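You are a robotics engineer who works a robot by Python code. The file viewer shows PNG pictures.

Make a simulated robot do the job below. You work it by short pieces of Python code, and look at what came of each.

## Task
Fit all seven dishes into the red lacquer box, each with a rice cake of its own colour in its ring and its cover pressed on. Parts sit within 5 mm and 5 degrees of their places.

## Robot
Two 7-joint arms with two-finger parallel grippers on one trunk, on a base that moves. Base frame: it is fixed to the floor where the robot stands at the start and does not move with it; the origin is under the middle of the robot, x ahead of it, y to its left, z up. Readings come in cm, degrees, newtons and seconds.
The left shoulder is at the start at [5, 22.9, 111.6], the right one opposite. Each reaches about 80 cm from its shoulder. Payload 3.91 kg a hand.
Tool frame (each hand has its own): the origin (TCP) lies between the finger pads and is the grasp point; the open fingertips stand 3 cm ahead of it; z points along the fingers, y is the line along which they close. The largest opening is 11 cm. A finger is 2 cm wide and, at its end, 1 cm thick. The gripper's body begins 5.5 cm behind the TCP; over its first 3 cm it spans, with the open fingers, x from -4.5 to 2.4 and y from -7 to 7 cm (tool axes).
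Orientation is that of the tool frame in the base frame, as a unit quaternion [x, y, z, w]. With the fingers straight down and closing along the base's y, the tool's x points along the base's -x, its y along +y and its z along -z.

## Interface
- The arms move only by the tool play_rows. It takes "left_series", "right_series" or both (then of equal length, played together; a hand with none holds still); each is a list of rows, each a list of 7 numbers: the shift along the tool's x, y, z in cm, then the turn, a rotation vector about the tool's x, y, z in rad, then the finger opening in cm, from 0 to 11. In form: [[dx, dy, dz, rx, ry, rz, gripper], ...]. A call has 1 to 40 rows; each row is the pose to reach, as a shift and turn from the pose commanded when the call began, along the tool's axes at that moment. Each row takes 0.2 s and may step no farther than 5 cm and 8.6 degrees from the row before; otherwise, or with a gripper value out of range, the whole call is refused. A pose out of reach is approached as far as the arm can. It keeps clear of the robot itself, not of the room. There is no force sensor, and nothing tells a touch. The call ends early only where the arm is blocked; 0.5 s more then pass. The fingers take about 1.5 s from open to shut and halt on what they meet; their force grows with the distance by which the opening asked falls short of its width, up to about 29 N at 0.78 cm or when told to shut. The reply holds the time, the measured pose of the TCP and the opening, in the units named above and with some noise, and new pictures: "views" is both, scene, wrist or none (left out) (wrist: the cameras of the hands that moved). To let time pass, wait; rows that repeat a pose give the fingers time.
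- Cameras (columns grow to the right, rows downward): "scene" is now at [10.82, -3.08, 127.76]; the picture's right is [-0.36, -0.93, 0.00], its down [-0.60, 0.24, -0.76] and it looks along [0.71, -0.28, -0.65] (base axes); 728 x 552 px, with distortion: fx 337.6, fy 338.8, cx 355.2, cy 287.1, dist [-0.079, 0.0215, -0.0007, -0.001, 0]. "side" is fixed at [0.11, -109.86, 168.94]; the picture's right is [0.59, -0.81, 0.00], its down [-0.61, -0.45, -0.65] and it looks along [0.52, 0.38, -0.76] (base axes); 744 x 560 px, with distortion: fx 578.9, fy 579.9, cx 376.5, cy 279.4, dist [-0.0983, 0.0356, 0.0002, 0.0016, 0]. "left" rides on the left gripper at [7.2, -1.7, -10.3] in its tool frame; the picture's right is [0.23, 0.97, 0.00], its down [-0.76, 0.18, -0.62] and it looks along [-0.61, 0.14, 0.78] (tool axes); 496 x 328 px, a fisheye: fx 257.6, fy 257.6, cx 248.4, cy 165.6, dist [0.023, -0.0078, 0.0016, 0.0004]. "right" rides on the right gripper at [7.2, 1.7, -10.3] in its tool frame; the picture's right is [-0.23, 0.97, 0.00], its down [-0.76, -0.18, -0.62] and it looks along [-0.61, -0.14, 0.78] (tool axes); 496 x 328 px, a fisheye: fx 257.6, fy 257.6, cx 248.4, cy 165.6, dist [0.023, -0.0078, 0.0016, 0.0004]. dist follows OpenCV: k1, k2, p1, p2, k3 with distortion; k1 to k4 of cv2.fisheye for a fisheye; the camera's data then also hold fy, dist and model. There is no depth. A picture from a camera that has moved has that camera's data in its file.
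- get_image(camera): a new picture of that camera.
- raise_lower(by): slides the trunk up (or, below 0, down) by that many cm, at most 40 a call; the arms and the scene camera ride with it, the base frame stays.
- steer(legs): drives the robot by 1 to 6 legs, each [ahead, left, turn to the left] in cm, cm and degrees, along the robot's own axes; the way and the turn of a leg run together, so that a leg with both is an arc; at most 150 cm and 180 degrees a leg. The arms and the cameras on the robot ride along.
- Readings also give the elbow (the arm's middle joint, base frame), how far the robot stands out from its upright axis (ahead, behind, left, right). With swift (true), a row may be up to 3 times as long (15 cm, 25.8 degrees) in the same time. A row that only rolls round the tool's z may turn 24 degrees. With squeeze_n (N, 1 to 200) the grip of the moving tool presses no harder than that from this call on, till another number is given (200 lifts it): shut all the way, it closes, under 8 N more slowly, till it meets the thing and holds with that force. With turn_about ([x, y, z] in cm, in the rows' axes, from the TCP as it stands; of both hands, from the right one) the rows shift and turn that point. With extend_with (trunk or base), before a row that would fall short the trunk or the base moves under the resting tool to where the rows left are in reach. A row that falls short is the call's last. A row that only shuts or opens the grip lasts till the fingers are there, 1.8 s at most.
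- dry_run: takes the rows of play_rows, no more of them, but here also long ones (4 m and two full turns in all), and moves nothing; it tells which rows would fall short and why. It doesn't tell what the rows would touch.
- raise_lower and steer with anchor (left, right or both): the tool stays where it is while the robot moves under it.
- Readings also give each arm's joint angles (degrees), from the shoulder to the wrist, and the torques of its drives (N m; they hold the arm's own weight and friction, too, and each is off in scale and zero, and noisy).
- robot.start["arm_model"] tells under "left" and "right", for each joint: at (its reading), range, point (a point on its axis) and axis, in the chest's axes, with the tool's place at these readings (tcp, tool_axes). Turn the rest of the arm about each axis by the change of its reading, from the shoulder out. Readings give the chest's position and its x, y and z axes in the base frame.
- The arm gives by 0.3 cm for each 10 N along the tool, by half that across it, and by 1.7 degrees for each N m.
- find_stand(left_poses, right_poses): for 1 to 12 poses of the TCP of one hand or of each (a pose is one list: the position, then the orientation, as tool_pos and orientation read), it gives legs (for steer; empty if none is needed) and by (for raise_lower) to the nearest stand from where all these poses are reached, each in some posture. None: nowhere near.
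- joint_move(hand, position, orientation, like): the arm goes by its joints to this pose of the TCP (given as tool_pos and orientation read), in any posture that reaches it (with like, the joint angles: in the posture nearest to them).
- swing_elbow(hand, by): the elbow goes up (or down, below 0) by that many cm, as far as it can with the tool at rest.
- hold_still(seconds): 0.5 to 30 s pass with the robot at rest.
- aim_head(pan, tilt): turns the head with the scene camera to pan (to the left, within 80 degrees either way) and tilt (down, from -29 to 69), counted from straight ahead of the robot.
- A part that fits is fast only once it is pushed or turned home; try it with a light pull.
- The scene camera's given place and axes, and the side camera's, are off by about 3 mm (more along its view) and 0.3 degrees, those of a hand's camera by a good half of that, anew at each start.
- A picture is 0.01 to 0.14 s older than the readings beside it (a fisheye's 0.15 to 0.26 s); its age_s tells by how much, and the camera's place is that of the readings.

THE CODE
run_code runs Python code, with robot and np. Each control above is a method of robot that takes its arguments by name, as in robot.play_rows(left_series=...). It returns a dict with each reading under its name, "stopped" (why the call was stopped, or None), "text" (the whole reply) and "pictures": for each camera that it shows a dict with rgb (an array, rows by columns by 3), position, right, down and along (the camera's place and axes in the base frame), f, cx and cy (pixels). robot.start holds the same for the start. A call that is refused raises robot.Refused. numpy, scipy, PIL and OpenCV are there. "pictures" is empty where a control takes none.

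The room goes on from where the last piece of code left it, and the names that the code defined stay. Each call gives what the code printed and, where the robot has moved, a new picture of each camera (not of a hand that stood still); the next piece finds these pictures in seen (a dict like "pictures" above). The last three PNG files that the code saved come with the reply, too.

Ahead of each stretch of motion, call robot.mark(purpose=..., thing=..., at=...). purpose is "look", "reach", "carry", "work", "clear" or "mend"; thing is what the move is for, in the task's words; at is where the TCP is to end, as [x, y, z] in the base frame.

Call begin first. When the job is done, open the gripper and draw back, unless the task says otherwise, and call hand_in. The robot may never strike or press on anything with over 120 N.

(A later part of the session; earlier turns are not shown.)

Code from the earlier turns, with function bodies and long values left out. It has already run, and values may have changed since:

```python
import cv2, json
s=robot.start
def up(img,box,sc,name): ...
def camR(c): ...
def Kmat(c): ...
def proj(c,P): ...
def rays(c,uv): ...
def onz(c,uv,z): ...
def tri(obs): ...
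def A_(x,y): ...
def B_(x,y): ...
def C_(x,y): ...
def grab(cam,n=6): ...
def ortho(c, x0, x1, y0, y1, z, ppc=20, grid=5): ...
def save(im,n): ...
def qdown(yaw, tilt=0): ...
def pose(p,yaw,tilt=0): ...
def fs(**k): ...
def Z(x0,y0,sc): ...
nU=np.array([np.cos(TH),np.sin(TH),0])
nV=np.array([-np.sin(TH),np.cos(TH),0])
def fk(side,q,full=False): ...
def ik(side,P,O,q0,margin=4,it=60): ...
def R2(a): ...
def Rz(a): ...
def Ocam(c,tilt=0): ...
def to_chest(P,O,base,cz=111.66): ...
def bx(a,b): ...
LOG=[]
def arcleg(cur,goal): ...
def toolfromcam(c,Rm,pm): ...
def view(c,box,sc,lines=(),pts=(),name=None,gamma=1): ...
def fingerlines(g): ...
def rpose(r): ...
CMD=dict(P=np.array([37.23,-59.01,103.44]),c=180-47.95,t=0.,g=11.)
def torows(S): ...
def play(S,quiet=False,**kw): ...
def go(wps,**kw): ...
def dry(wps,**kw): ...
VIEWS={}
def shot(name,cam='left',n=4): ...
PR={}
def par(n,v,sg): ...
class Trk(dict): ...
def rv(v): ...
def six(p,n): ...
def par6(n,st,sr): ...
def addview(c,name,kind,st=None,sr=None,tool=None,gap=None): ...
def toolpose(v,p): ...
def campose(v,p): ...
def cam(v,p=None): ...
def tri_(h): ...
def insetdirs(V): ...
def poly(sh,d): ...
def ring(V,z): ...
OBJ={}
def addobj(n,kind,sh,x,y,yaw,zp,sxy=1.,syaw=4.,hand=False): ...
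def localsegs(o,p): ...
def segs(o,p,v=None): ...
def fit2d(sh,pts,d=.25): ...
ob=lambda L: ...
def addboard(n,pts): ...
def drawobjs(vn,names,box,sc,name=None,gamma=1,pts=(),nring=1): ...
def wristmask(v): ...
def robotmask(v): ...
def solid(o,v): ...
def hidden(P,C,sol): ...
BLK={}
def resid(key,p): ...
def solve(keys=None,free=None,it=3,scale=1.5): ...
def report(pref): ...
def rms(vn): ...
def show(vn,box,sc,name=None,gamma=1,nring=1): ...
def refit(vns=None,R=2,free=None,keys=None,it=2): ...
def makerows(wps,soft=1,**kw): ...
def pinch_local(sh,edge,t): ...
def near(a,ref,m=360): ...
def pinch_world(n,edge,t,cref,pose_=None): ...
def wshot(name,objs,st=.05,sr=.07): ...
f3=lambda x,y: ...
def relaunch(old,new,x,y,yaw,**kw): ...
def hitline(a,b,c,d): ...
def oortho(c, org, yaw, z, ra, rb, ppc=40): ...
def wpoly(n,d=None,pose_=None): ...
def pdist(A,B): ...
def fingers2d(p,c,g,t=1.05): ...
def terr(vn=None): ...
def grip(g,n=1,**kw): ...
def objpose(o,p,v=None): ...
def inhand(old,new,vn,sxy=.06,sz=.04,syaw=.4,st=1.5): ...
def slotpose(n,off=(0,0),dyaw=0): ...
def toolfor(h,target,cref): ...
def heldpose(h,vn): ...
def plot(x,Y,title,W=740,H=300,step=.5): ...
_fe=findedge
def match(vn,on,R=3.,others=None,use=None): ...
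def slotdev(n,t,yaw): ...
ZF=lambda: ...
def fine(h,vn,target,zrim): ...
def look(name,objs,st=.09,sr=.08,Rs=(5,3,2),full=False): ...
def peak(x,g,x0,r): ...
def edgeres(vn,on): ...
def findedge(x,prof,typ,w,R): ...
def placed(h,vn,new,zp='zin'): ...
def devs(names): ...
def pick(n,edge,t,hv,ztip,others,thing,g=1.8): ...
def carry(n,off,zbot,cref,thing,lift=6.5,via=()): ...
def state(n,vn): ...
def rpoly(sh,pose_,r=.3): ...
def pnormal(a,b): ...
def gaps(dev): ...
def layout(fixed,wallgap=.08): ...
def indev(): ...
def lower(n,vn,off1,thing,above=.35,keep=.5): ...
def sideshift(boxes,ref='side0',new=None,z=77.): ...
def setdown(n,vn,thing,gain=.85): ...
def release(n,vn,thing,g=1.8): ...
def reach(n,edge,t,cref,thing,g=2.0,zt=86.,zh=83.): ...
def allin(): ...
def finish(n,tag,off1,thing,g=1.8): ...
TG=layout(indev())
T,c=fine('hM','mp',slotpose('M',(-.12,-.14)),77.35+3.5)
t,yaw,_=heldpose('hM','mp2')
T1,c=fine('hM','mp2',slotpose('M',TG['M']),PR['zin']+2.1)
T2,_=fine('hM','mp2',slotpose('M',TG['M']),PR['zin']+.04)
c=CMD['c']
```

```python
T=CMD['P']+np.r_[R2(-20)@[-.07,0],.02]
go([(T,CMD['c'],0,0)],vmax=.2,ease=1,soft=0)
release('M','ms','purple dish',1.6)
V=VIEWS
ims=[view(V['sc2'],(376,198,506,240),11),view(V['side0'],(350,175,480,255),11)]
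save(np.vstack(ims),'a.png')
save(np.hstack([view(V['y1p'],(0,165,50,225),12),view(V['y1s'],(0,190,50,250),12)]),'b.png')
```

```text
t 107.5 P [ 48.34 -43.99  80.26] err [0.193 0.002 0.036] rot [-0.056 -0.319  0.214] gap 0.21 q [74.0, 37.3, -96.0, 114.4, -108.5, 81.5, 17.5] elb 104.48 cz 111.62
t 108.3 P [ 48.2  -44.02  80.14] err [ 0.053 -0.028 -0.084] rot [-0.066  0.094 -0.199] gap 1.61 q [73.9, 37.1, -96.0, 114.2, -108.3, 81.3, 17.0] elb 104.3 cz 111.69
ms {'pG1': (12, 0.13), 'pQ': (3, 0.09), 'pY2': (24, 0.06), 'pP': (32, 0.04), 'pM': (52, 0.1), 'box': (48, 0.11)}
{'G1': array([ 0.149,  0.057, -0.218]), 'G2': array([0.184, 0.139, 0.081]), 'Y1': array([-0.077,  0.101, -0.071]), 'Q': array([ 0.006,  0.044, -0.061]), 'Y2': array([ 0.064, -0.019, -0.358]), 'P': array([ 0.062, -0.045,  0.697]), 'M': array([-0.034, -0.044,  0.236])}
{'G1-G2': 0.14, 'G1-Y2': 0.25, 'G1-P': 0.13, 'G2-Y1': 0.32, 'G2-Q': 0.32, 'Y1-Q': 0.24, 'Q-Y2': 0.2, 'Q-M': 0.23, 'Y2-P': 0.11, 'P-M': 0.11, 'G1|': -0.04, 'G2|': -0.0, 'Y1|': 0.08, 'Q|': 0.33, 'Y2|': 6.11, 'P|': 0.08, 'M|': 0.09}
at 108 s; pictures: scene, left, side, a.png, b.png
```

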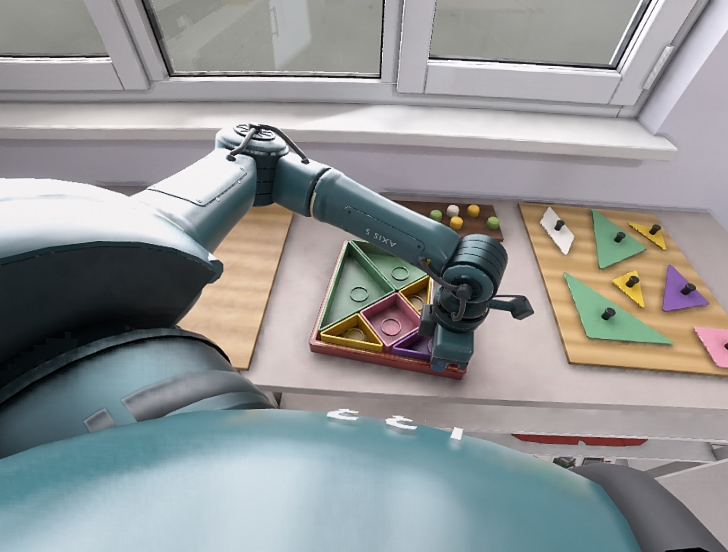

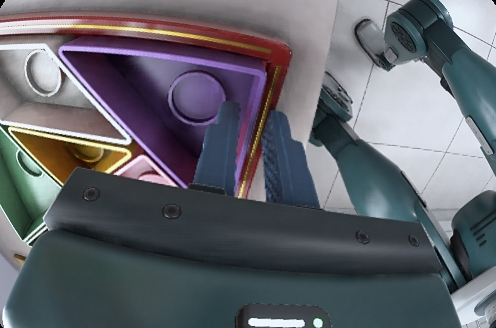

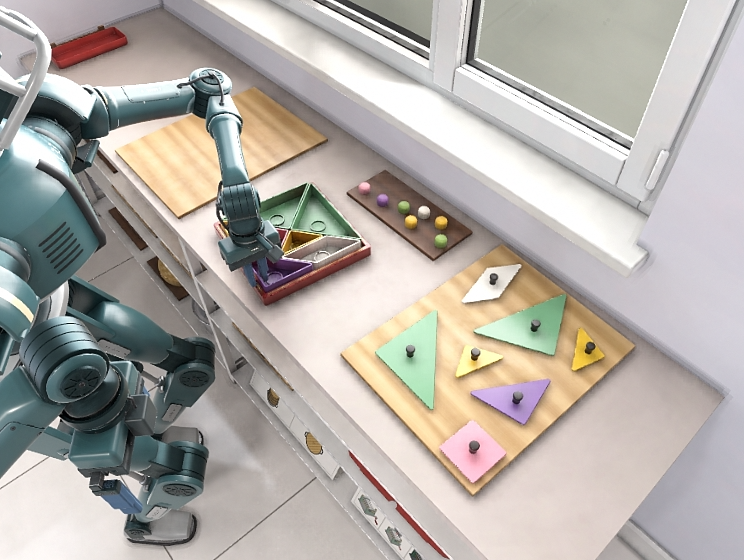

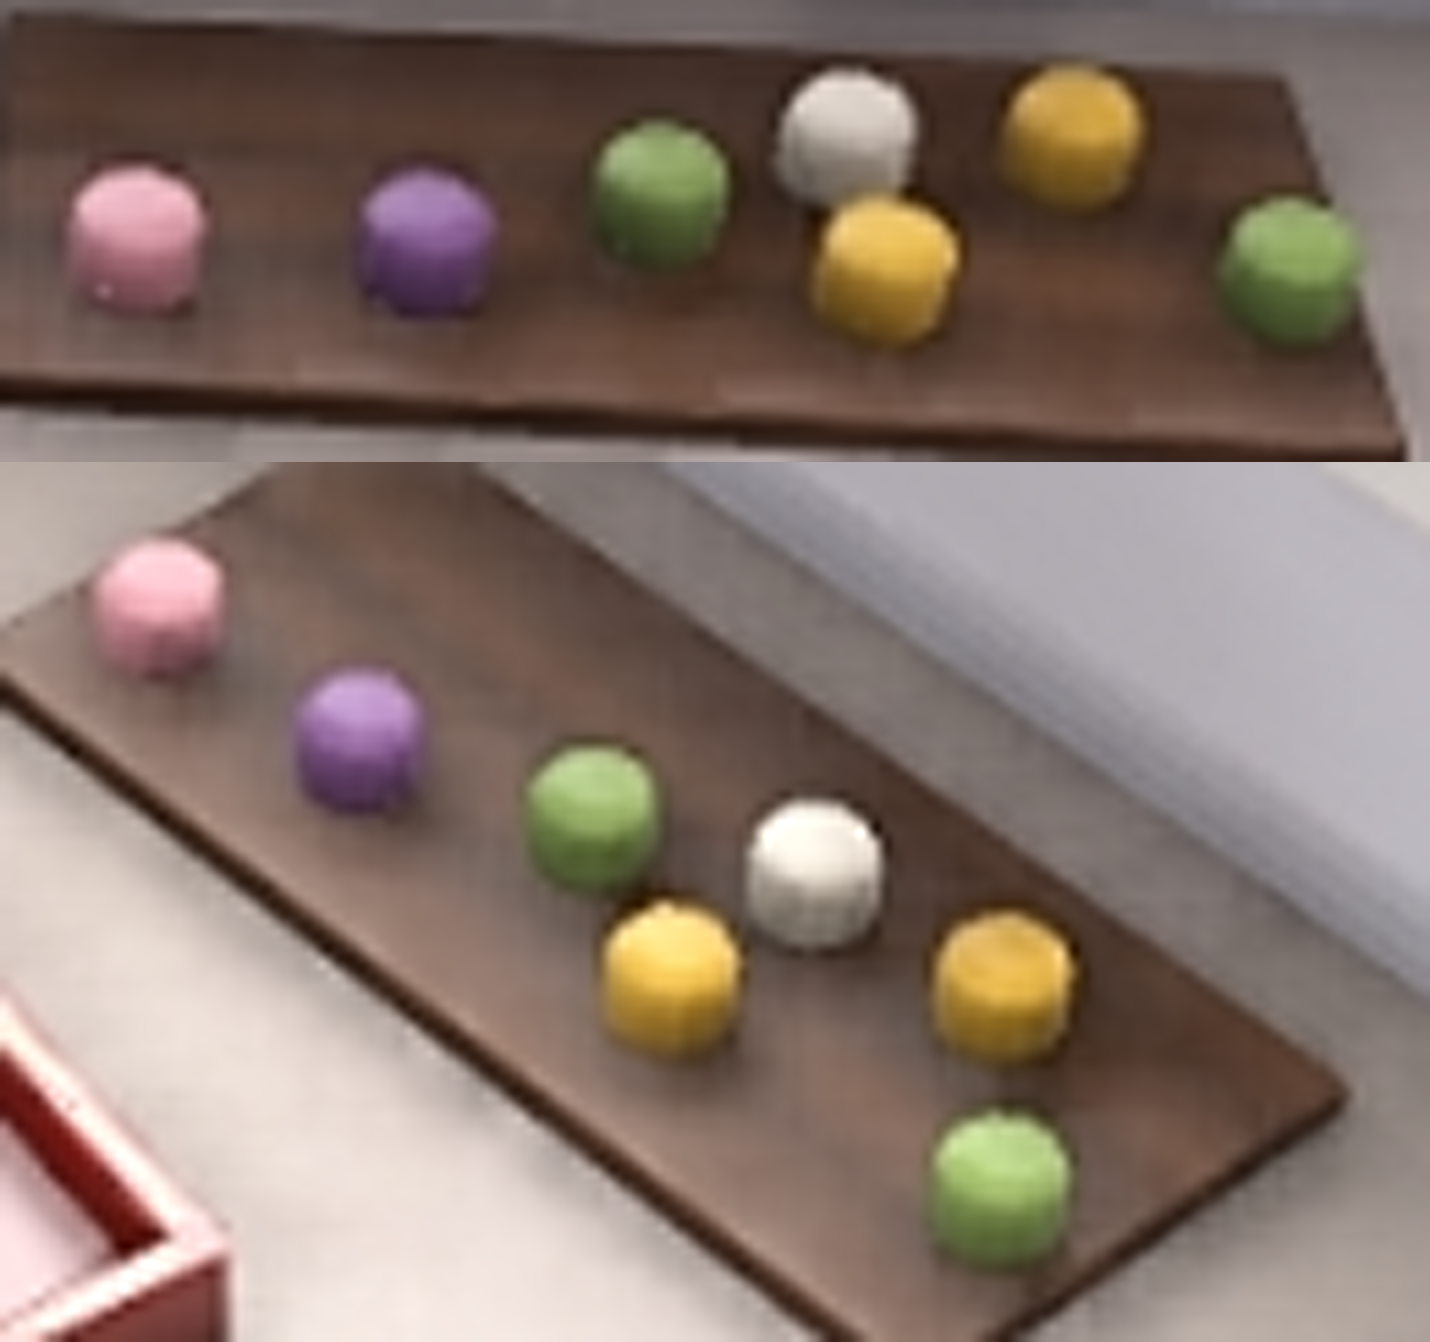

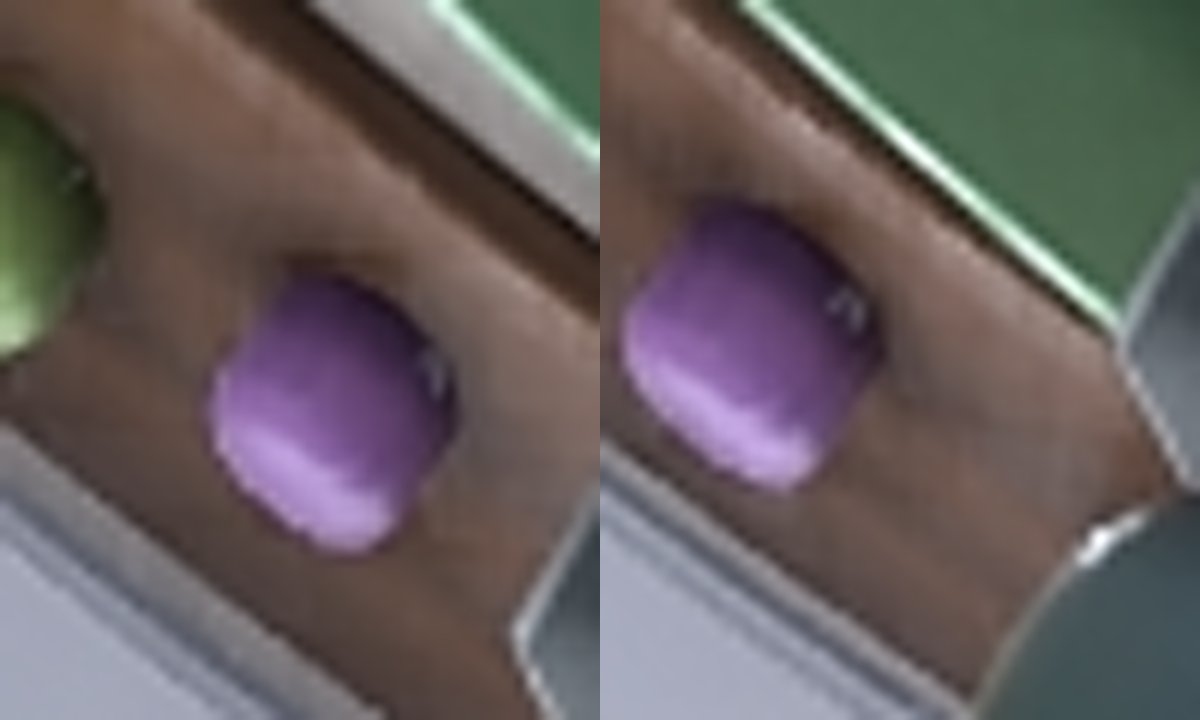

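```python
for n,v_,s_ in[('kR',1.35,.15),('kH',2.2,.3),('kFt',.5,.2),('kFb',.3,.15),('zk',74.85,.15)]: par(n,v_,s_)
def tori(o,p): 
    return [(p['kR']-p['kFt'],p['kH']-p['kFt'],p['kFt']),(p['kR']-p['kFb'],p['kFb'],p['kFb'])]
def support(o,p,v,N,C):
    t,R=objpose(o,p,v); ax=R[:,2]; nz=N@ax; nxy=np.sqrt(np.clip(1-nz**2,0,1))
    H=np.array([a*nxy+nz*z+f for a,z,f in tori(o,p)]); k=H.argmax(0); T=np.array(tori(o,p))[k]
    X=t+T[:,1:2]*ax+T[:,0:1]*(N-nz[:,None]*ax)/(nxy[:,None]+1e-9)+T[:,2:3]*N
    return N@(t-C)+H.max(0),X
def silhouette(o,v,m):
    Rc,C=campose(v,PR); t,R=objpose(o,PR,v); d=t+R[:,2]*np.mean([z for _,z,_ in tori(o,PR)])-C; D=np.linalg.norm(d); d/=D
    a=np.cross(d,[.1,.2,1]); a/=np.linalg.norm(a); b=np.cross(d,a); ph=np.arange(m)*2*np.pi/m
    U=np.cos(ph)[:,None]*a+np.sin(ph)[:,None]*b; al=np.zeros(m)
    for _ in range(5):
        N=np.cos(al)[:,None]*U-np.sin(al)[:,None]*d; h,X=support(o,PR,v,N,C); al+=h/D
    return N,X
def matchround(vn,on,R=2.,sig=.45):
    v=VIEWS[vn]; o=OBJ[on]; c=cam(v); Rc,C=campose(v,PR)
    if v.get('mask') is None: v['mask']=wristmask(v) if v['kind']=='left' else robotmask(v)
    H,W=v['mask'].shape; img=v['rgb'].astype(np.float32)
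    N,X=silhouette(o,v,32); uv=proj(c,X); nr=proj(c,X+.02*N)-uv
    tg=proj(c,X+.02*np.cross(N,(X-C)/np.linalg.norm(X-C,axis=1)[:,None]))-uv; tg/=np.linalg.norm(tg,axis=1)[:,None]
    n2=np.c_[-tg[:,1],tg[:,0]]; k=(n2*nr).sum(1); n2*=np.sign(k)[:,None]; pxcm=np.abs(k)/.02
    good=(uv[:,0]>3)&(uv[:,0]<W-4)&(uv[:,1]>3)&(uv[:,1]<H-4)&(((X-C)@Rc[2])>0); ui=np.clip(uv.round().astype(int),0,[W-1,H-1]); good&=v['mask'][ui[:,1],ui[:,0]]==0
    for n in v['objs']:
        if n!=on:
            for s_ in solid(OBJ[n],v): good&=~hidden(X,C,s_)
    x=np.arange(-R-3,R+3.01,.25); keep=[];off=[]
    for i in np.where(good)[0]:
        pp=(uv[i]+tg[i]*np.array([-1,0,1])[:,None,None]+n2[i]*x[None,:,None]).astype(np.float32)
        prof=cv2.remap(img,pp[...,0],pp[...,1],cv2.INTER_CUBIC,borderMode=cv2.BORDER_REPLICATE).mean(0)
        f=_fe(x,prof,'step',.8,R)
        if f is not None: keep.append(i); off.append(f[0])
    if len(keep)<4: BLK.pop((vn,on),None); return 0
    keep=np.array(keep); off=np.array(off); Nc=N[keep]@Rc.T; pk=pxcm[keep]
    def fn(p,v,Rc,C): return off-pk*support(o,p,v,Nc@Rc,C)[0]
    BLK[(vn,on)]=dict(fn=fn,uv=uv[keep]+n2[keep]*off[:,None],sig=np.full(len(keep),sig),infl=np.full(len(keep),1.6)); return len(keep)
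_solid=solid
def solid(o,v):
    if o['kind']=='cake':
        t,R=objpose(o,PR,v); return [(t,R,np.array([[np.cos(a),np.sin(a)] for a in np.arange(10)*np.pi/5])*(PR['kR']+.1),0.1,PR['kH'])]
    return _solid(o,v)
_match2=match
def match(vn,on,R=3.,others=None,use=None):
    return matchround(vn,on,R) if OBJ[on]['kind']=='cake' else _match2(vn,on,R,others,use)
def drawobjs(vn,names,box,sc,name=None,gamma=1,pts=(),nring=1):
    v=VIEWS[vn]; c=cam(v); L=[]
    for n in names:
        if OBJ[n]['kind']=='cake': X=silhouette(OBJ[n],v,40)[1]; L.append(np.r_[X,X[:1]]); continue
        S,nm=segs(OBJ[n],PR,v); k=len(S)//len(nm); L+=[s_ for s_ in S[:k*(3 if OBJ[n]['kind']=='box' else nring)]]
    return view(c,box,sc,L,pts,name,gamma)
z1=Z(376,198,11); z2=Z(350,175,11)
KK={'kQ':((137,240),(160,605)),'kM':((428,243),(361,740)),'kG2':((662,195),(594,818)),'kY1':((886,270),(671,980)),'kP':((847,140),(815,874)),'kY2':((1073,138),(1003,988)),'kG1':((1291,272),(1000,1190))}
for n,(a,b) in KK.items():
    p,e=tri([(cam('sc2'),z1(*a)),(cam('side0'),z2(b[0],b[1]-462))]); print(n,p,e); addobj(n,'cake',None,p[0],p[1],0,'zk',1.,.001)
for vn in('sc0','sc1','sc2','side0','w1'): VIEWS[vn]['objs']=VIEWS[vn]['objs']+list(KK)
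for vn in('y1p','y1s'): VIEWS[vn]['objs']=VIEWS[vn]['objs']+['kM']
kv=[(vn,n) for vn in VIEWS for n in VIEWS[vn].get('objs',[]) if n in KK]
for R in(2.5,1.5):
    for k in kv: match(*k,R)
    solve(kv,lambda n:n.startswith('k') or n=='zk',3)
report(list(KK)+['kR','kH','kFt','kFb','zk','zboard'])
for n in KK: p=np.array([PR[n+'.x'],PR[n+'.y'],0]); print(n,'u,v',p@nU,p@nV)
save(np.vstack([show('sc2',(376,198,506,240),11),show('side0',(350,175,480,255),11)]),'a.png')
show('w1',(15,90,195,185),8,'b.png');
```

```text
kQ [ 85.557 -43.492  76.077] [0.06, 0.06]
kM [ 84.657 -49.674  76.043] [0.03, 0.03]
kG2 [ 85.608 -55.172  76.044] [0.04, 0.04]
kY1 [ 82.555 -59.26   75.992] [0.0, 0.0]
kP [ 87.055 -59.91   75.965] [0.03, 0.03]
kY2 [ 86.478 -65.008  75.989] [0.02, 0.02]
kG1 [ 81.47  -68.095  75.969] [0.02, 0.02]
kQ.x=85.64(0.04)  kQ.y=-43.51(0.02)  kQ.yaw=0.00(nan)
kM.x=84.59(0.03)  kM.y=-49.57(0.02)  kM.yaw=0.00(nan)
kG2.x=85.58(0.03)  kG2.y=-55.10(0.02)  kG2.yaw=0.00(nan)
kY1.x=82.60(0.03)  kY1.y=-59.24(0.02)  kY1.yaw=0.00(nan)
kP.x=87.03(0.04)  kP.y=-59.91(0.02)  kP.yaw=0.00(nan)
kY2.x=86.50(0.03)  kY2.y=-64.99(0.02)  kY2.yaw=0.00(nan)
kG1.x=81.41(0.03)  kG1.y=-68.01(0.03)  kG1.yaw=0.00(nan)
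kR=1.36(0.01)
kH=2.18(0.08)
kFt=0.65(0.10)
kFb=0.38(0.10)
zk=74.92(0.06)
zboard=74.84(0.03)
kQ u,v 92.73814557364858 -25.03249845208302
kM u,v 92.95280950436018 -31.180193665390846
kG2 u,v 95.05408637991023 -36.38407840955401
kY1 u,v 92.99516665599955 -41.04785786255483
kP u,v 97.45878807468263 -40.79315837482296
kY2 u,v 97.99005260270553 -45.87433239657513
kG1 u,v 93.62231201751032 -49.87958264223187
at 108 s; pictures: a.png, b.png
```

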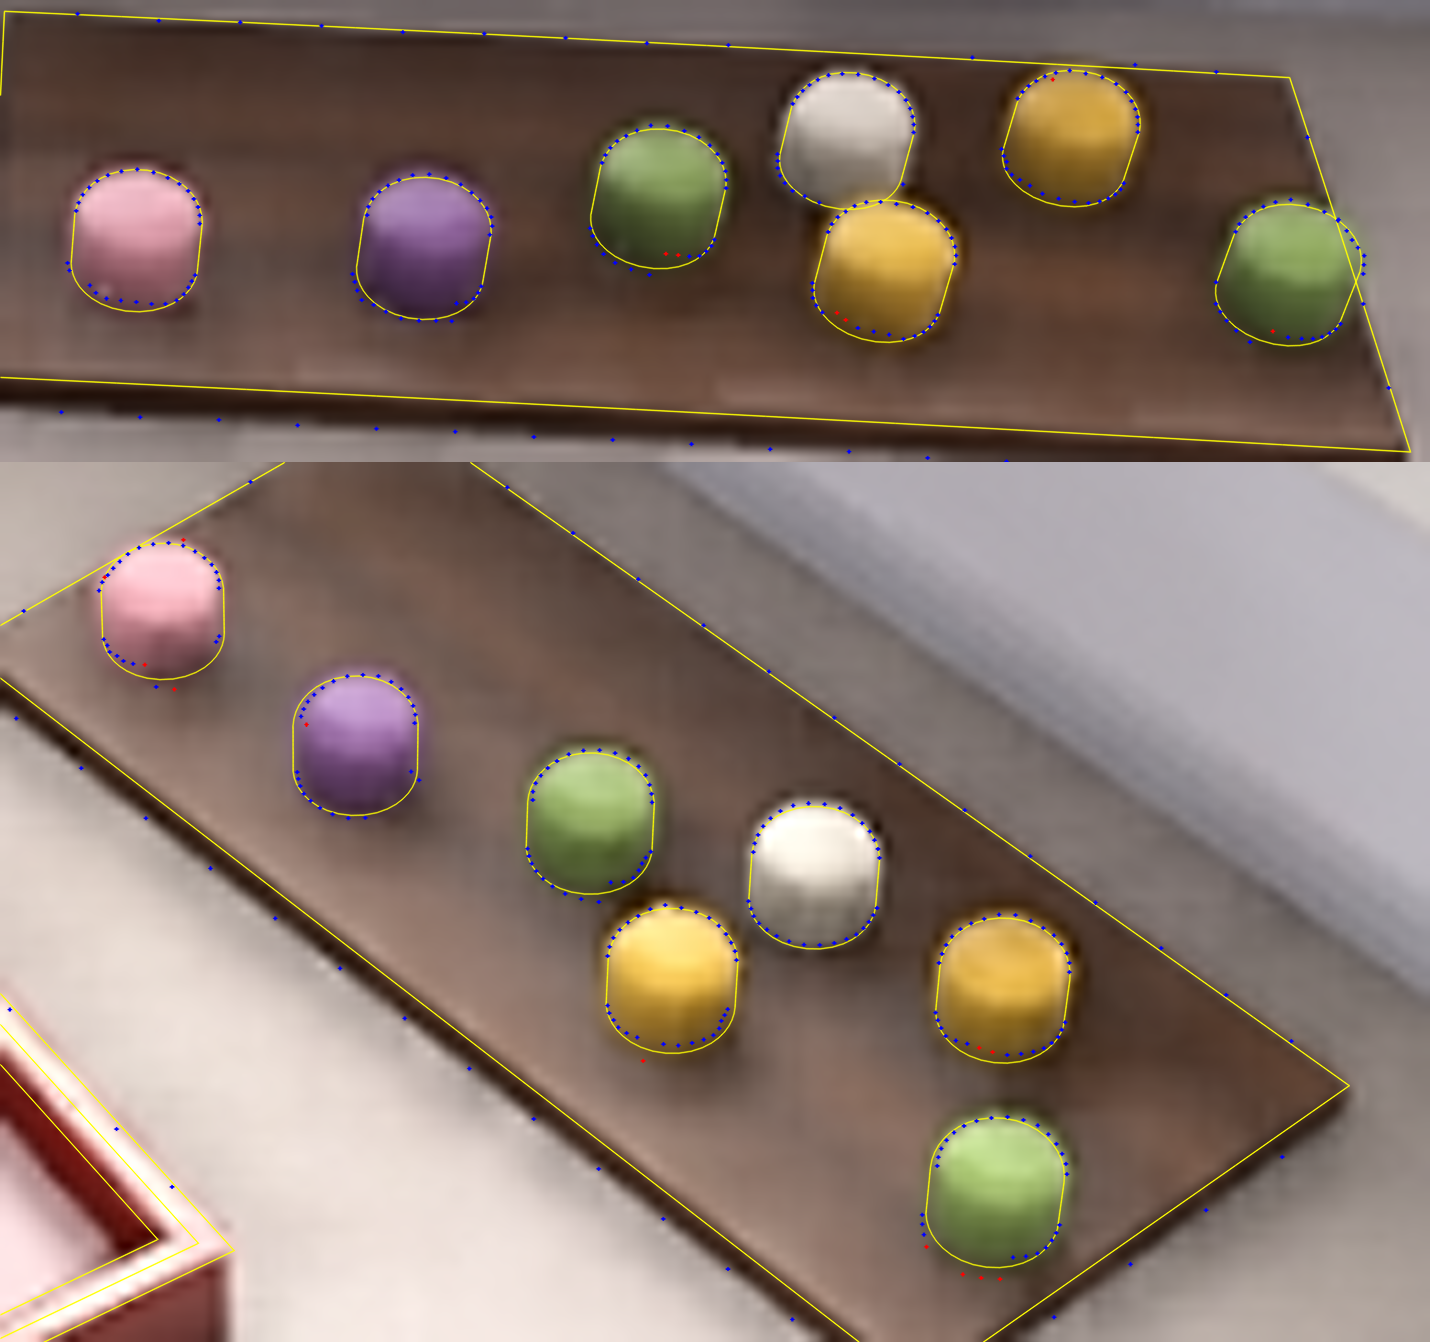

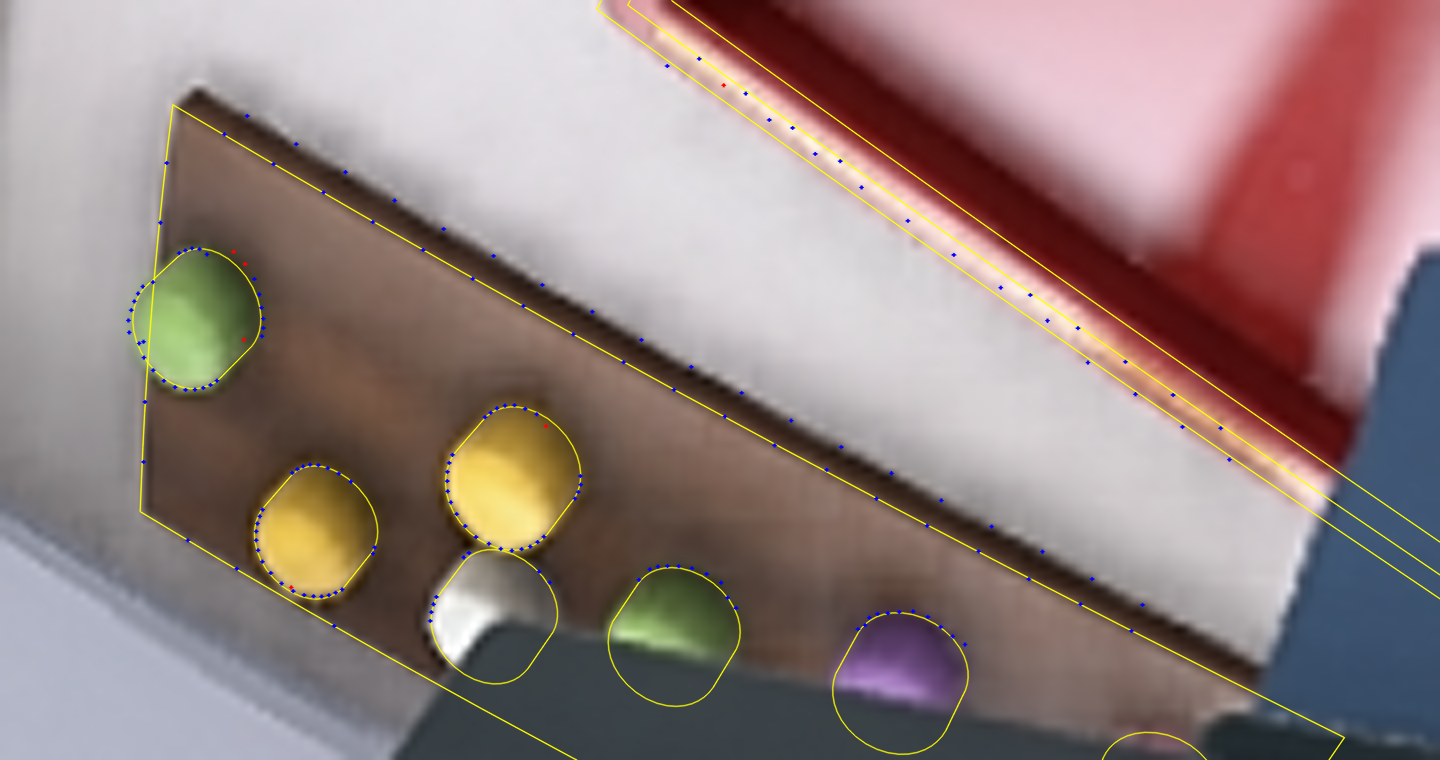

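```python
def circ(P,O,z,r,x0=0): return P+np.array([[x0+r*np.cos(a),r*np.sin(a),z] for a in np.linspace(0,2*np.pi,25)])@O.T
def boxl(P,O,x0,x1,y,z): return P+np.array([[x0,-y,z],[x1,-y,z],[x1,y,z],[x0,y,z],[x0,-y,z]])@O.T
P,O=toolpose(VIEWS['l0'],PR)
L=[circ(P,O,z,4.2) for z in(-12,-14)]+[(boxl(P,O,-4.5,2.4,6,z),(255,0,0)) for z in(-7,-10.5)]
a=view(cam('sc0'),(200,40,370,330),3,L)
sdn=addview(grab('side'),'side2','side'); sdn['objs']=[]; P,O=toolpose(VIEWS['ms'],PR)
L=[circ(P,O,z,4.2) for z in(-12,-14)]+[(boxl(P,O,-4.5,2.4,6,z),(255,0,0)) for z in(-7,-10.5)]
b=view(cam('side2'),(195,160,310,305),6,L)
save(np.hstack([a,b]),'a.png')
# ring, seen from nearly above
ims=[]
for vn,on in[('ps','pP'),('ms','pM')]:
    im,_,_=oortho(cam(vn),[PR[on+'.x'],PR[on+'.y']],0,PR['zin']-2.85,(-2.4,2.4),(-2.4,2.4),150); im=(255*(im/255)**.8).astype(np.uint8)
    for r_ in(1.55,1.75): cv2.circle(im,(360,360),int(r_*150),(255,255,0),1)
    ims.append(im)
save(np.hstack(ims),'b.png')
c=cam('sc0'); P,O=np.array(s['right_tool_pos']),Ocam(180)
save(np.hstack([view(c,(525,200,665,310),7,gamma=.7),view(c,(205,235,365,345),7,gamma=.7)[:,:500]]),'c.png')
```

```text
at 108 s; pictures: a.png, b.png, c.png
```

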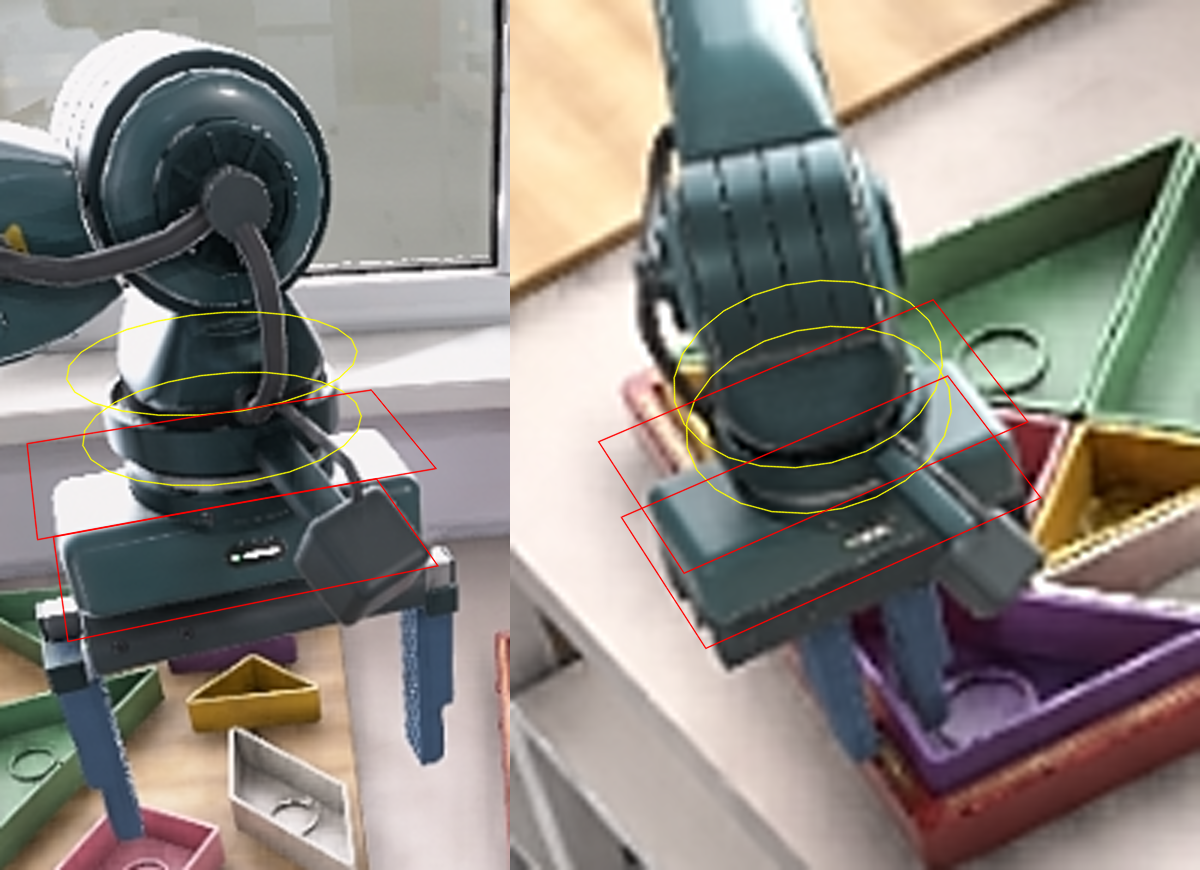

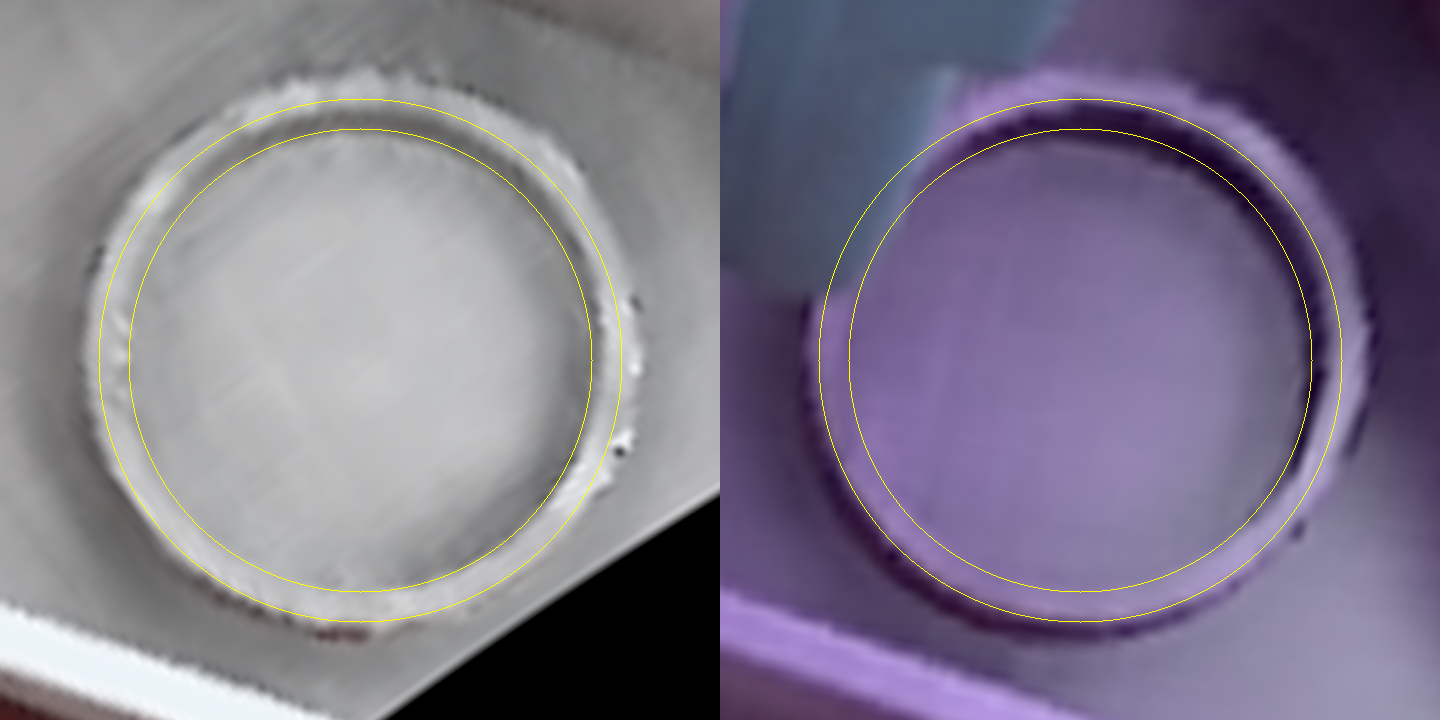

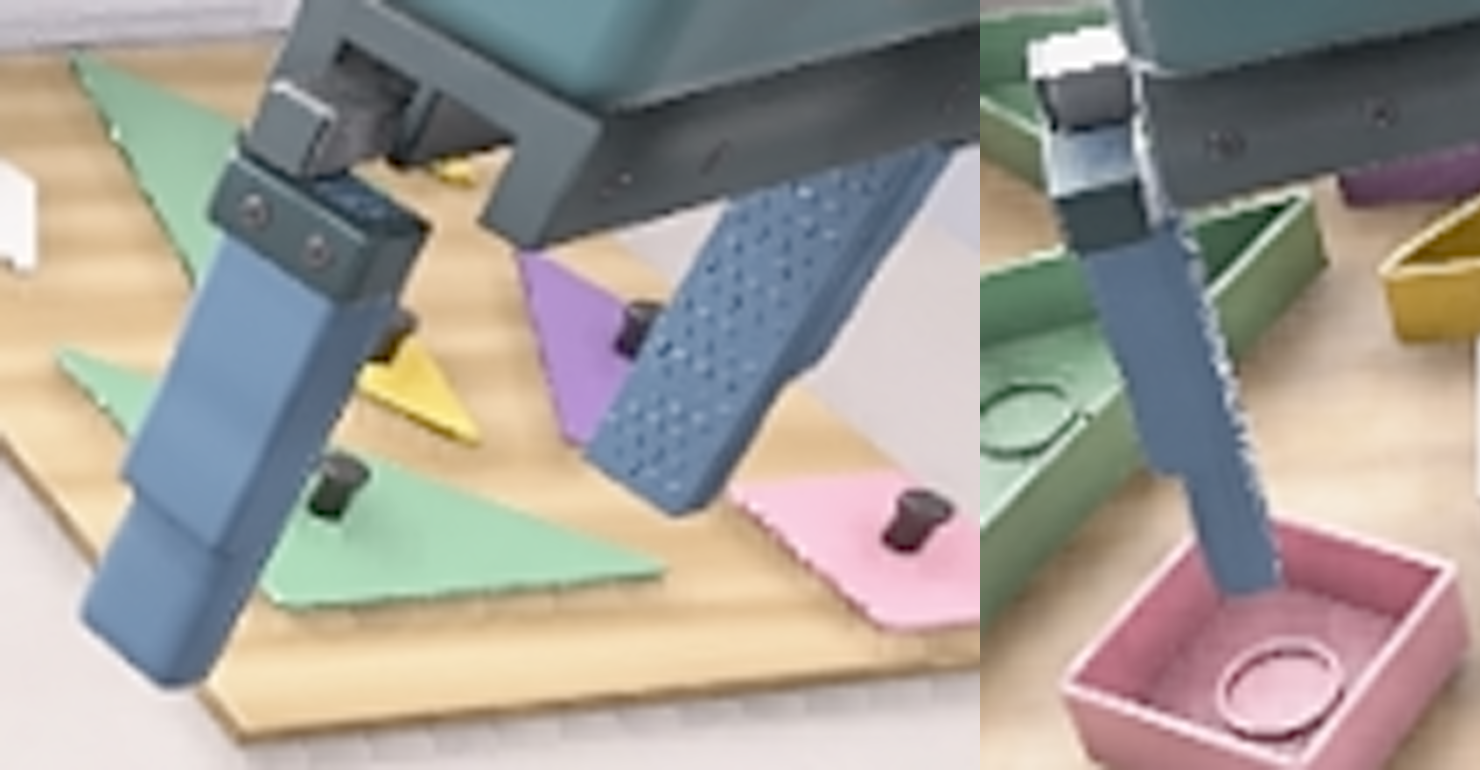

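```python
robot.mark(purpose='clear',thing='purple dish',at=[CMD['P'][0]+2,CMD['P'][1],89.])
go([(CMD['P']+[0,0,3.5],CMD['c'],0,1.6),(np.r_[CMD['P'][:2]+[3,0],89],CMD['c']-10,0,4.2)],vmax=[2.4,3],soft=0)
def basepose(rs):
    c=np.mean([r['chest position'] for r in rs],0); h=np.mean([np.degrees(np.arctan2(r['chest axes'][0][1],r['chest axes'][0][0])) for r in rs]); return np.array([c[0],c[1],h])
B0=basepose(LOG[-30:]); print(B0,B0[:2]@nU[:2])
def slide(du,dv,thing,purpose='reach'):
    global B0
    D=du*nU[:2]+dv*nV[:2]; leg=arcleg(B0,(B0[0]+D[0],B0[1]+D[1],B0[2]))
    robot.mark(purpose=purpose,thing=thing,at=[float(x) for x in CMD['P']+np.r_[D,0]])
    r=robot.steer(legs=[leg]); LOG.append(r); print(r['text'])
    P,O=rpose(r); CMD['P']=P.copy(); x=O@Ocam(CMD['c'],CMD['t']).T
    B1=basepose([r]); CMD['c']+=B1[2]-B0[2]; B0=B1; return r
slide(0.3,-37,'rice cakes (stand at the counter)')
print(CMD,B0,B0[:2]@nU[:2])
```

```text
t 110.1 P [ 51.14 -44.12  88.91] err [-0.007 -0.128 -0.09 ] rot [ 0.157 -0.042  0.006] gap 4.19 q [83.0, 41.3, -89.2, 115.9, -96.3, 89.0, 2.6] elb 108.56 cz 111.69
[ 14.825 -24.017 -47.951] 19.434068122876354
time: 113.2
left_tool_pos: [43.2, -80.42, 88.8]
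left_orientation: [-0.501, 0.866, 0.001, 0.001]
left_finger_gap: 4.19
left_joint angles: [83.0, 41.3, -89.2, 115.9, -96.3, 89.0, 2.6]
left_joint torques: [11.25, 0.33, 5.74, 0.29, -0.02, 0.09, 0.02]
left_elbow: [57.77, -54.2, 108.96]
right_tool_pos: [-2.23, -107.65, 106.85]
right_orientation: [0.406, 0.914, 0.001, 0.0]
right_finger_gap: 11.02
right_joint angles: [47.4, 91.4, -17.5, 125.0, -70.9, 113.5, -141.8]
right_joint torques: [4.55, 6.69, 4.09, -1.64, 0.1, -0.06, 0.08]
right_elbow: [-28.85, -101.1, 113.25]
trunk travel left (down, up): [-33.7, 16.6]
robot x, y, heading: [6.9, -60.07, -47.8]
stands out: [45.5, 29.5, 47.6, 60.2]
chest position: [6.9, -60.5, 111.61]
chest axes: [[0.6709, -0.7416, -0.0003], [0.7416, 0.6709, 0.0006], [-0.0002, -0.0006, 1.0]]
head pan, tilt: [39.9, 50.0]
{'P': array([ 43.2 , -80.42,  88.8 ]), 'c': np.float64(240.08092674412558), 't': 0.0, 'g': 4.2} [  6.9   -60.5   -47.865] 19.15646297879184
at 113 s; pictures: scene, right, left, side
```

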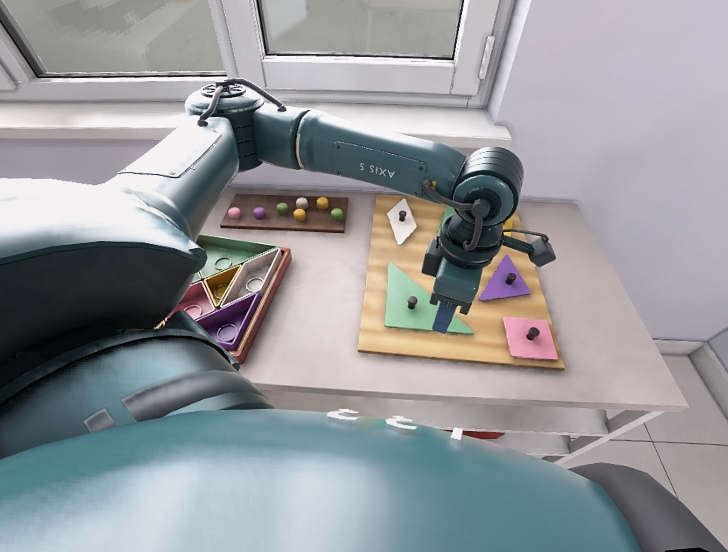

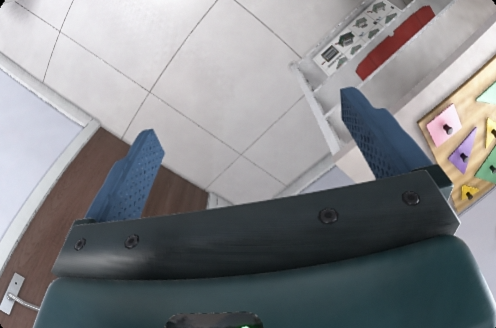

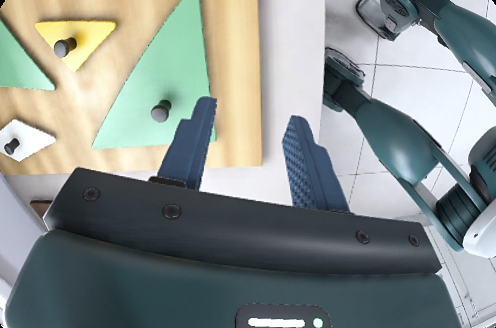

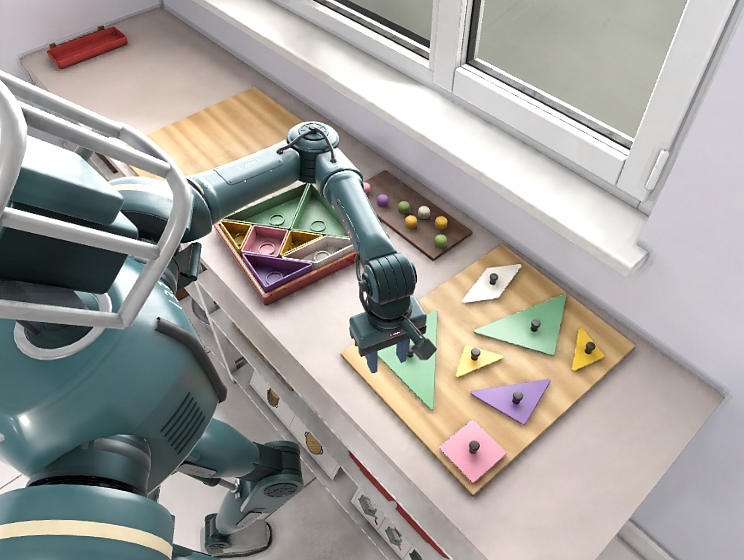

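```python
CMD['P']+=np.array([-.05,.1,.12])
c_=wshot('cov0',['cG1','cY2','cP','cG2','bC'],.15,.15)
sc4=addview(grab('scene'),'sc4','scene'); sc4['objs']=['cG1','cP','cM','cQ','bC','bK']+list(KK); sc4['excl']=[[(420,190),(560,190),(560,270),(480,270),(470,340),(425,340)]]
def xhat(c): return np.array([np.cos(np.radians(c)),np.sin(np.radians(c)),0])
def cakeTCP(xy,zbase,c,tilt,s_=0.,htip=1.1,back=0.):
    O=Ocam(c,tilt); tip=np.r_[xy,zbase+htip]+s_*O[:,0]; return tip-(3+back)*O[:,2]
CP={'kG1':(170,-8,0),'kQ':(196,-10,0),'kM':(192,-8,0),'kG2':(180,-10,0),'kY1':(174,0,.68),'kP':(172,-13,0),'kY2':(168,-9,.68)}
def kxy(n): return np.array([PR[n+'.x'],PR[n+'.y']])
for n,(c,t,s_) in CP.items():
    T=cakeTCP(kxy(n),PR['zk'],c,t,s_); H=cakeTCP(kxy(n),PR['zk'],c,t,s_,back=3.5)
    P,O=to_chest(T,Ocam(c,t),B0); q,e=ik('left',P,O,[78,84,-96,60,-85,70,-150],margin=1)
    print(n,T,np.round(q),round(e,2),dry([([65,-55,88],200,0,4),(H,c,t,4),(T,c,t,4)]))
def sillgap(T,c,t):
    O=Ocam(c,t); pts=[[x,y,z] for x in(-4.5,2.4) for y in(-6.2,6.2) for z in np.arange(-10.5,-5.4,.5)]+[[3.7*np.cos(a),3.7*np.sin(a),z] for a in np.arange(0,6.3,.3) for z in np.arange(-16,-10,.5)]+[[4.8*np.cos(a),4.8*np.sin(a),z] for a in np.arange(0,6.3,.3) for z in(-17,-19)]
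    W=T+np.array(pts)@O.T; du=np.maximum(100.7-W@nU,0); dz=np.maximum(np.maximum(90.8-W[:,2],W[:,2]-93.6),0); return round(float(np.hypot(du,dz).min()),1)
for n,(c,t,s_) in CP.items(): print(n,[sillgap(cakeTCP(kxy(n),PR['zk'],c,t,s_,back=b),c,t) for b in(0,1.5,2.5,3.5,5)])
```

```text
kG1 [ 80.997 -67.941  78.991] [  77.   53.  -96.   54.  -92.   66. -140.] 0.0 every row is in reach
kQ [ 85.136 -43.657  78.974] [  73.   75.  -99.   52.  -84.   60. -139.] 0.01 every row is in reach
kM [ 84.178 -49.661  78.991] [  75.   71.  -98.   54.  -86.   63. -136.] 0.0 every row is in reach
kG2 [ 85.055 -55.098  78.974] [  76.   65.  -98.   52.  -88.   62. -144.] 0.0 every row is in reach
kY1 [ 81.929 -59.17   79.02 ] [  76.   60.  -96.   48.  -83.   72. -150.] 0.01 every row is in reach
kP [ 86.358 -59.813  78.943] [  75.   59.  -97.   47.  -89.   60. -150.] 0.02 every row is in reach
kY2 [ 85.388 -64.752  78.876] [  76.   50.  -95.   38.  -87.   65. -155.] 0.01 every row is in reach
kG1 [4.4, 4.4, 4.4, 4.4, 4.4]
kQ [3.3, 3.3, 3.3, 3.3, 3.3]
kM [3.0, 3.0, 3.0, 3.0, 3.0]
kG2 [2.4, 2.4, 2.4, 2.4, 2.4]
kY1 [3.5, 3.3, 3.3, 3.3, 3.3]
kP [1.6, 1.6, 1.6, 1.6, 1.6]
kY2 [1.3, 1.2, 1.2, 1.2, 1.2]
at 113 s; pictures: scene, side
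```

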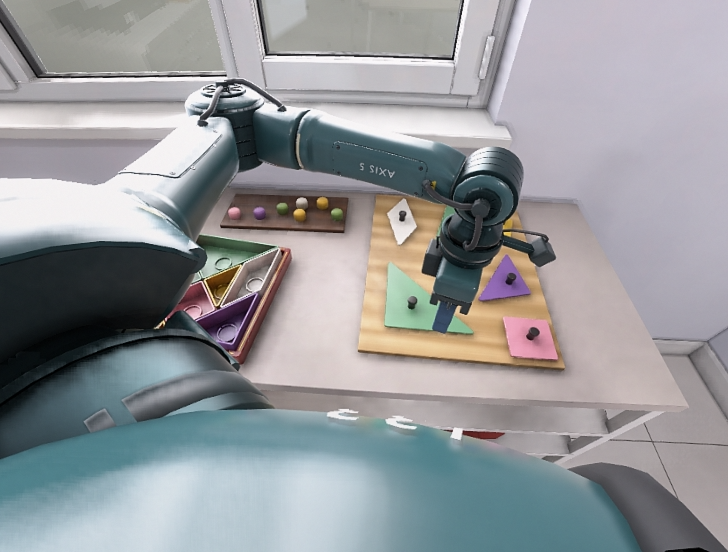

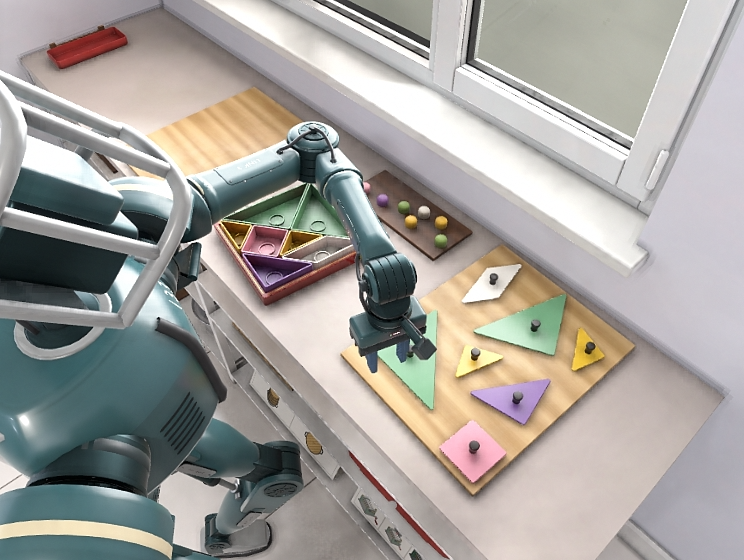

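```python
NAME={'kG1':'green rice cake','kG2':'second green rice cake','kQ':'pink rice cake','kM':'purple rice cake','kP':'white rice cake','kY1':'yellow rice cake','kY2':'second yellow rice cake'}
ONB=list(KK)
def reachcake(n,g=4.2,rise=True):
    c,t,s_=CP[n]; H=cakeTCP(kxy(n),PR['zk'],c,t,s_,back=2.6); H2=cakeTCP(kxy(n),PR['zk'],c,t,s_,back=5.5); P0_=CMD['P'].copy()
    d=P0_-H2; d[2]=0; H2=H2+2*d/np.linalg.norm(d); wps=[];vm=[]
    if rise: wps.append((np.r_[P0_[:2],83.6],CMD['c'],CMD['t'],CMD['g'])); vm.append(2.2)
    wps+=[(H2,c,t,g),(H,c,t,g)]; vm+=[4.2,2]
    tx=dry(wps); assert tx.startswith('every'),tx
    robot.mark(purpose='reach',thing=NAME[n],at=[float(x) for x in cakeTCP(kxy(n),PR['zk'],c,t,s_)])
    go(wps,vmax=vm,soft=1)
    look(n+'h',ONB+['bK'],Rs=(5,3,2)); report([n,'v_'+n+'h'])
reachcake('kG1',rise=False)
kv=[k for k in BLK if k[1] in KK]; solve(kv+[('kG1h','bK')],lambda n:n.startswith('k') or n=='zk' or n.startswith('v_kG1h'),3); report(['kR','kH','kFt','kFb','zk','kG1','v_kG1h'])
show('kG1h',(0,0,496,260),3,'a.png')
P_,O_=toolpose(VIEWS['kG1h'],PR)
view(cam('kG1h'),(160,40,340,200),7,[P_+np.array(l)@O_.T for l in fingerlines(VIEWS['kG1h']['gap'])],name='b.png',gamma=.7);
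```

```text
t 116.4 P [ 80.73 -67.88  81.75] err [ 0.089 -0.002  0.185] rot [0.262 0.265 0.011] gap 4.19 q [77.6, 55.1, -91.4, 57.3, -95.2, 70.8, -138.4] elb 107.57 cz 111.66
kG1h {'kQ': (29, 0.37), 'kM': (32, 0.32), 'kG2': (25, 0.29), 'kY1': (29, 0.33), 'kP': (17, 0.3), 'kY2': (13, 0.19), 'kG1': (30, 0.47), 'bK': (103, 0.57)}
kG1.x=81.45(0.02)  kG1.y=-68.06(0.02)  kG1.yaw=0.00(nan)
v_kG1h.x=0.05(0.02)  v_kG1h.rx=0.05(0.06)  v_kG1h.y=-0.09(0.02)  v_kG1h.ry=-0.02(0.07)  v_kG1h.z=-0.12(0.03)  v_kG1h.rz=-0.07(0.06)
kR=1.36(0.01)
kH=2.19(0.07)
kFt=0.64(0.08)
kFb=0.33(0.09)
zk=74.91(0.05)
kG1.x=81.46(0.02)  kG1.y=-68.07(0.02)  kG1.yaw=0.00(nan)
v_kG1h.x=0.04(0.02)  v_kG1h.rx=0.04(0.06)  v_kG1h.y=-0.10(0.02)  v_kG1h.ry=-0.01(0.07)  v_kG1h.z=-0.10(0.03)  v_kG1h.rz=-0.08(0.06)
at 116 s; pictures: scene, left, side, a.png, b.png
```

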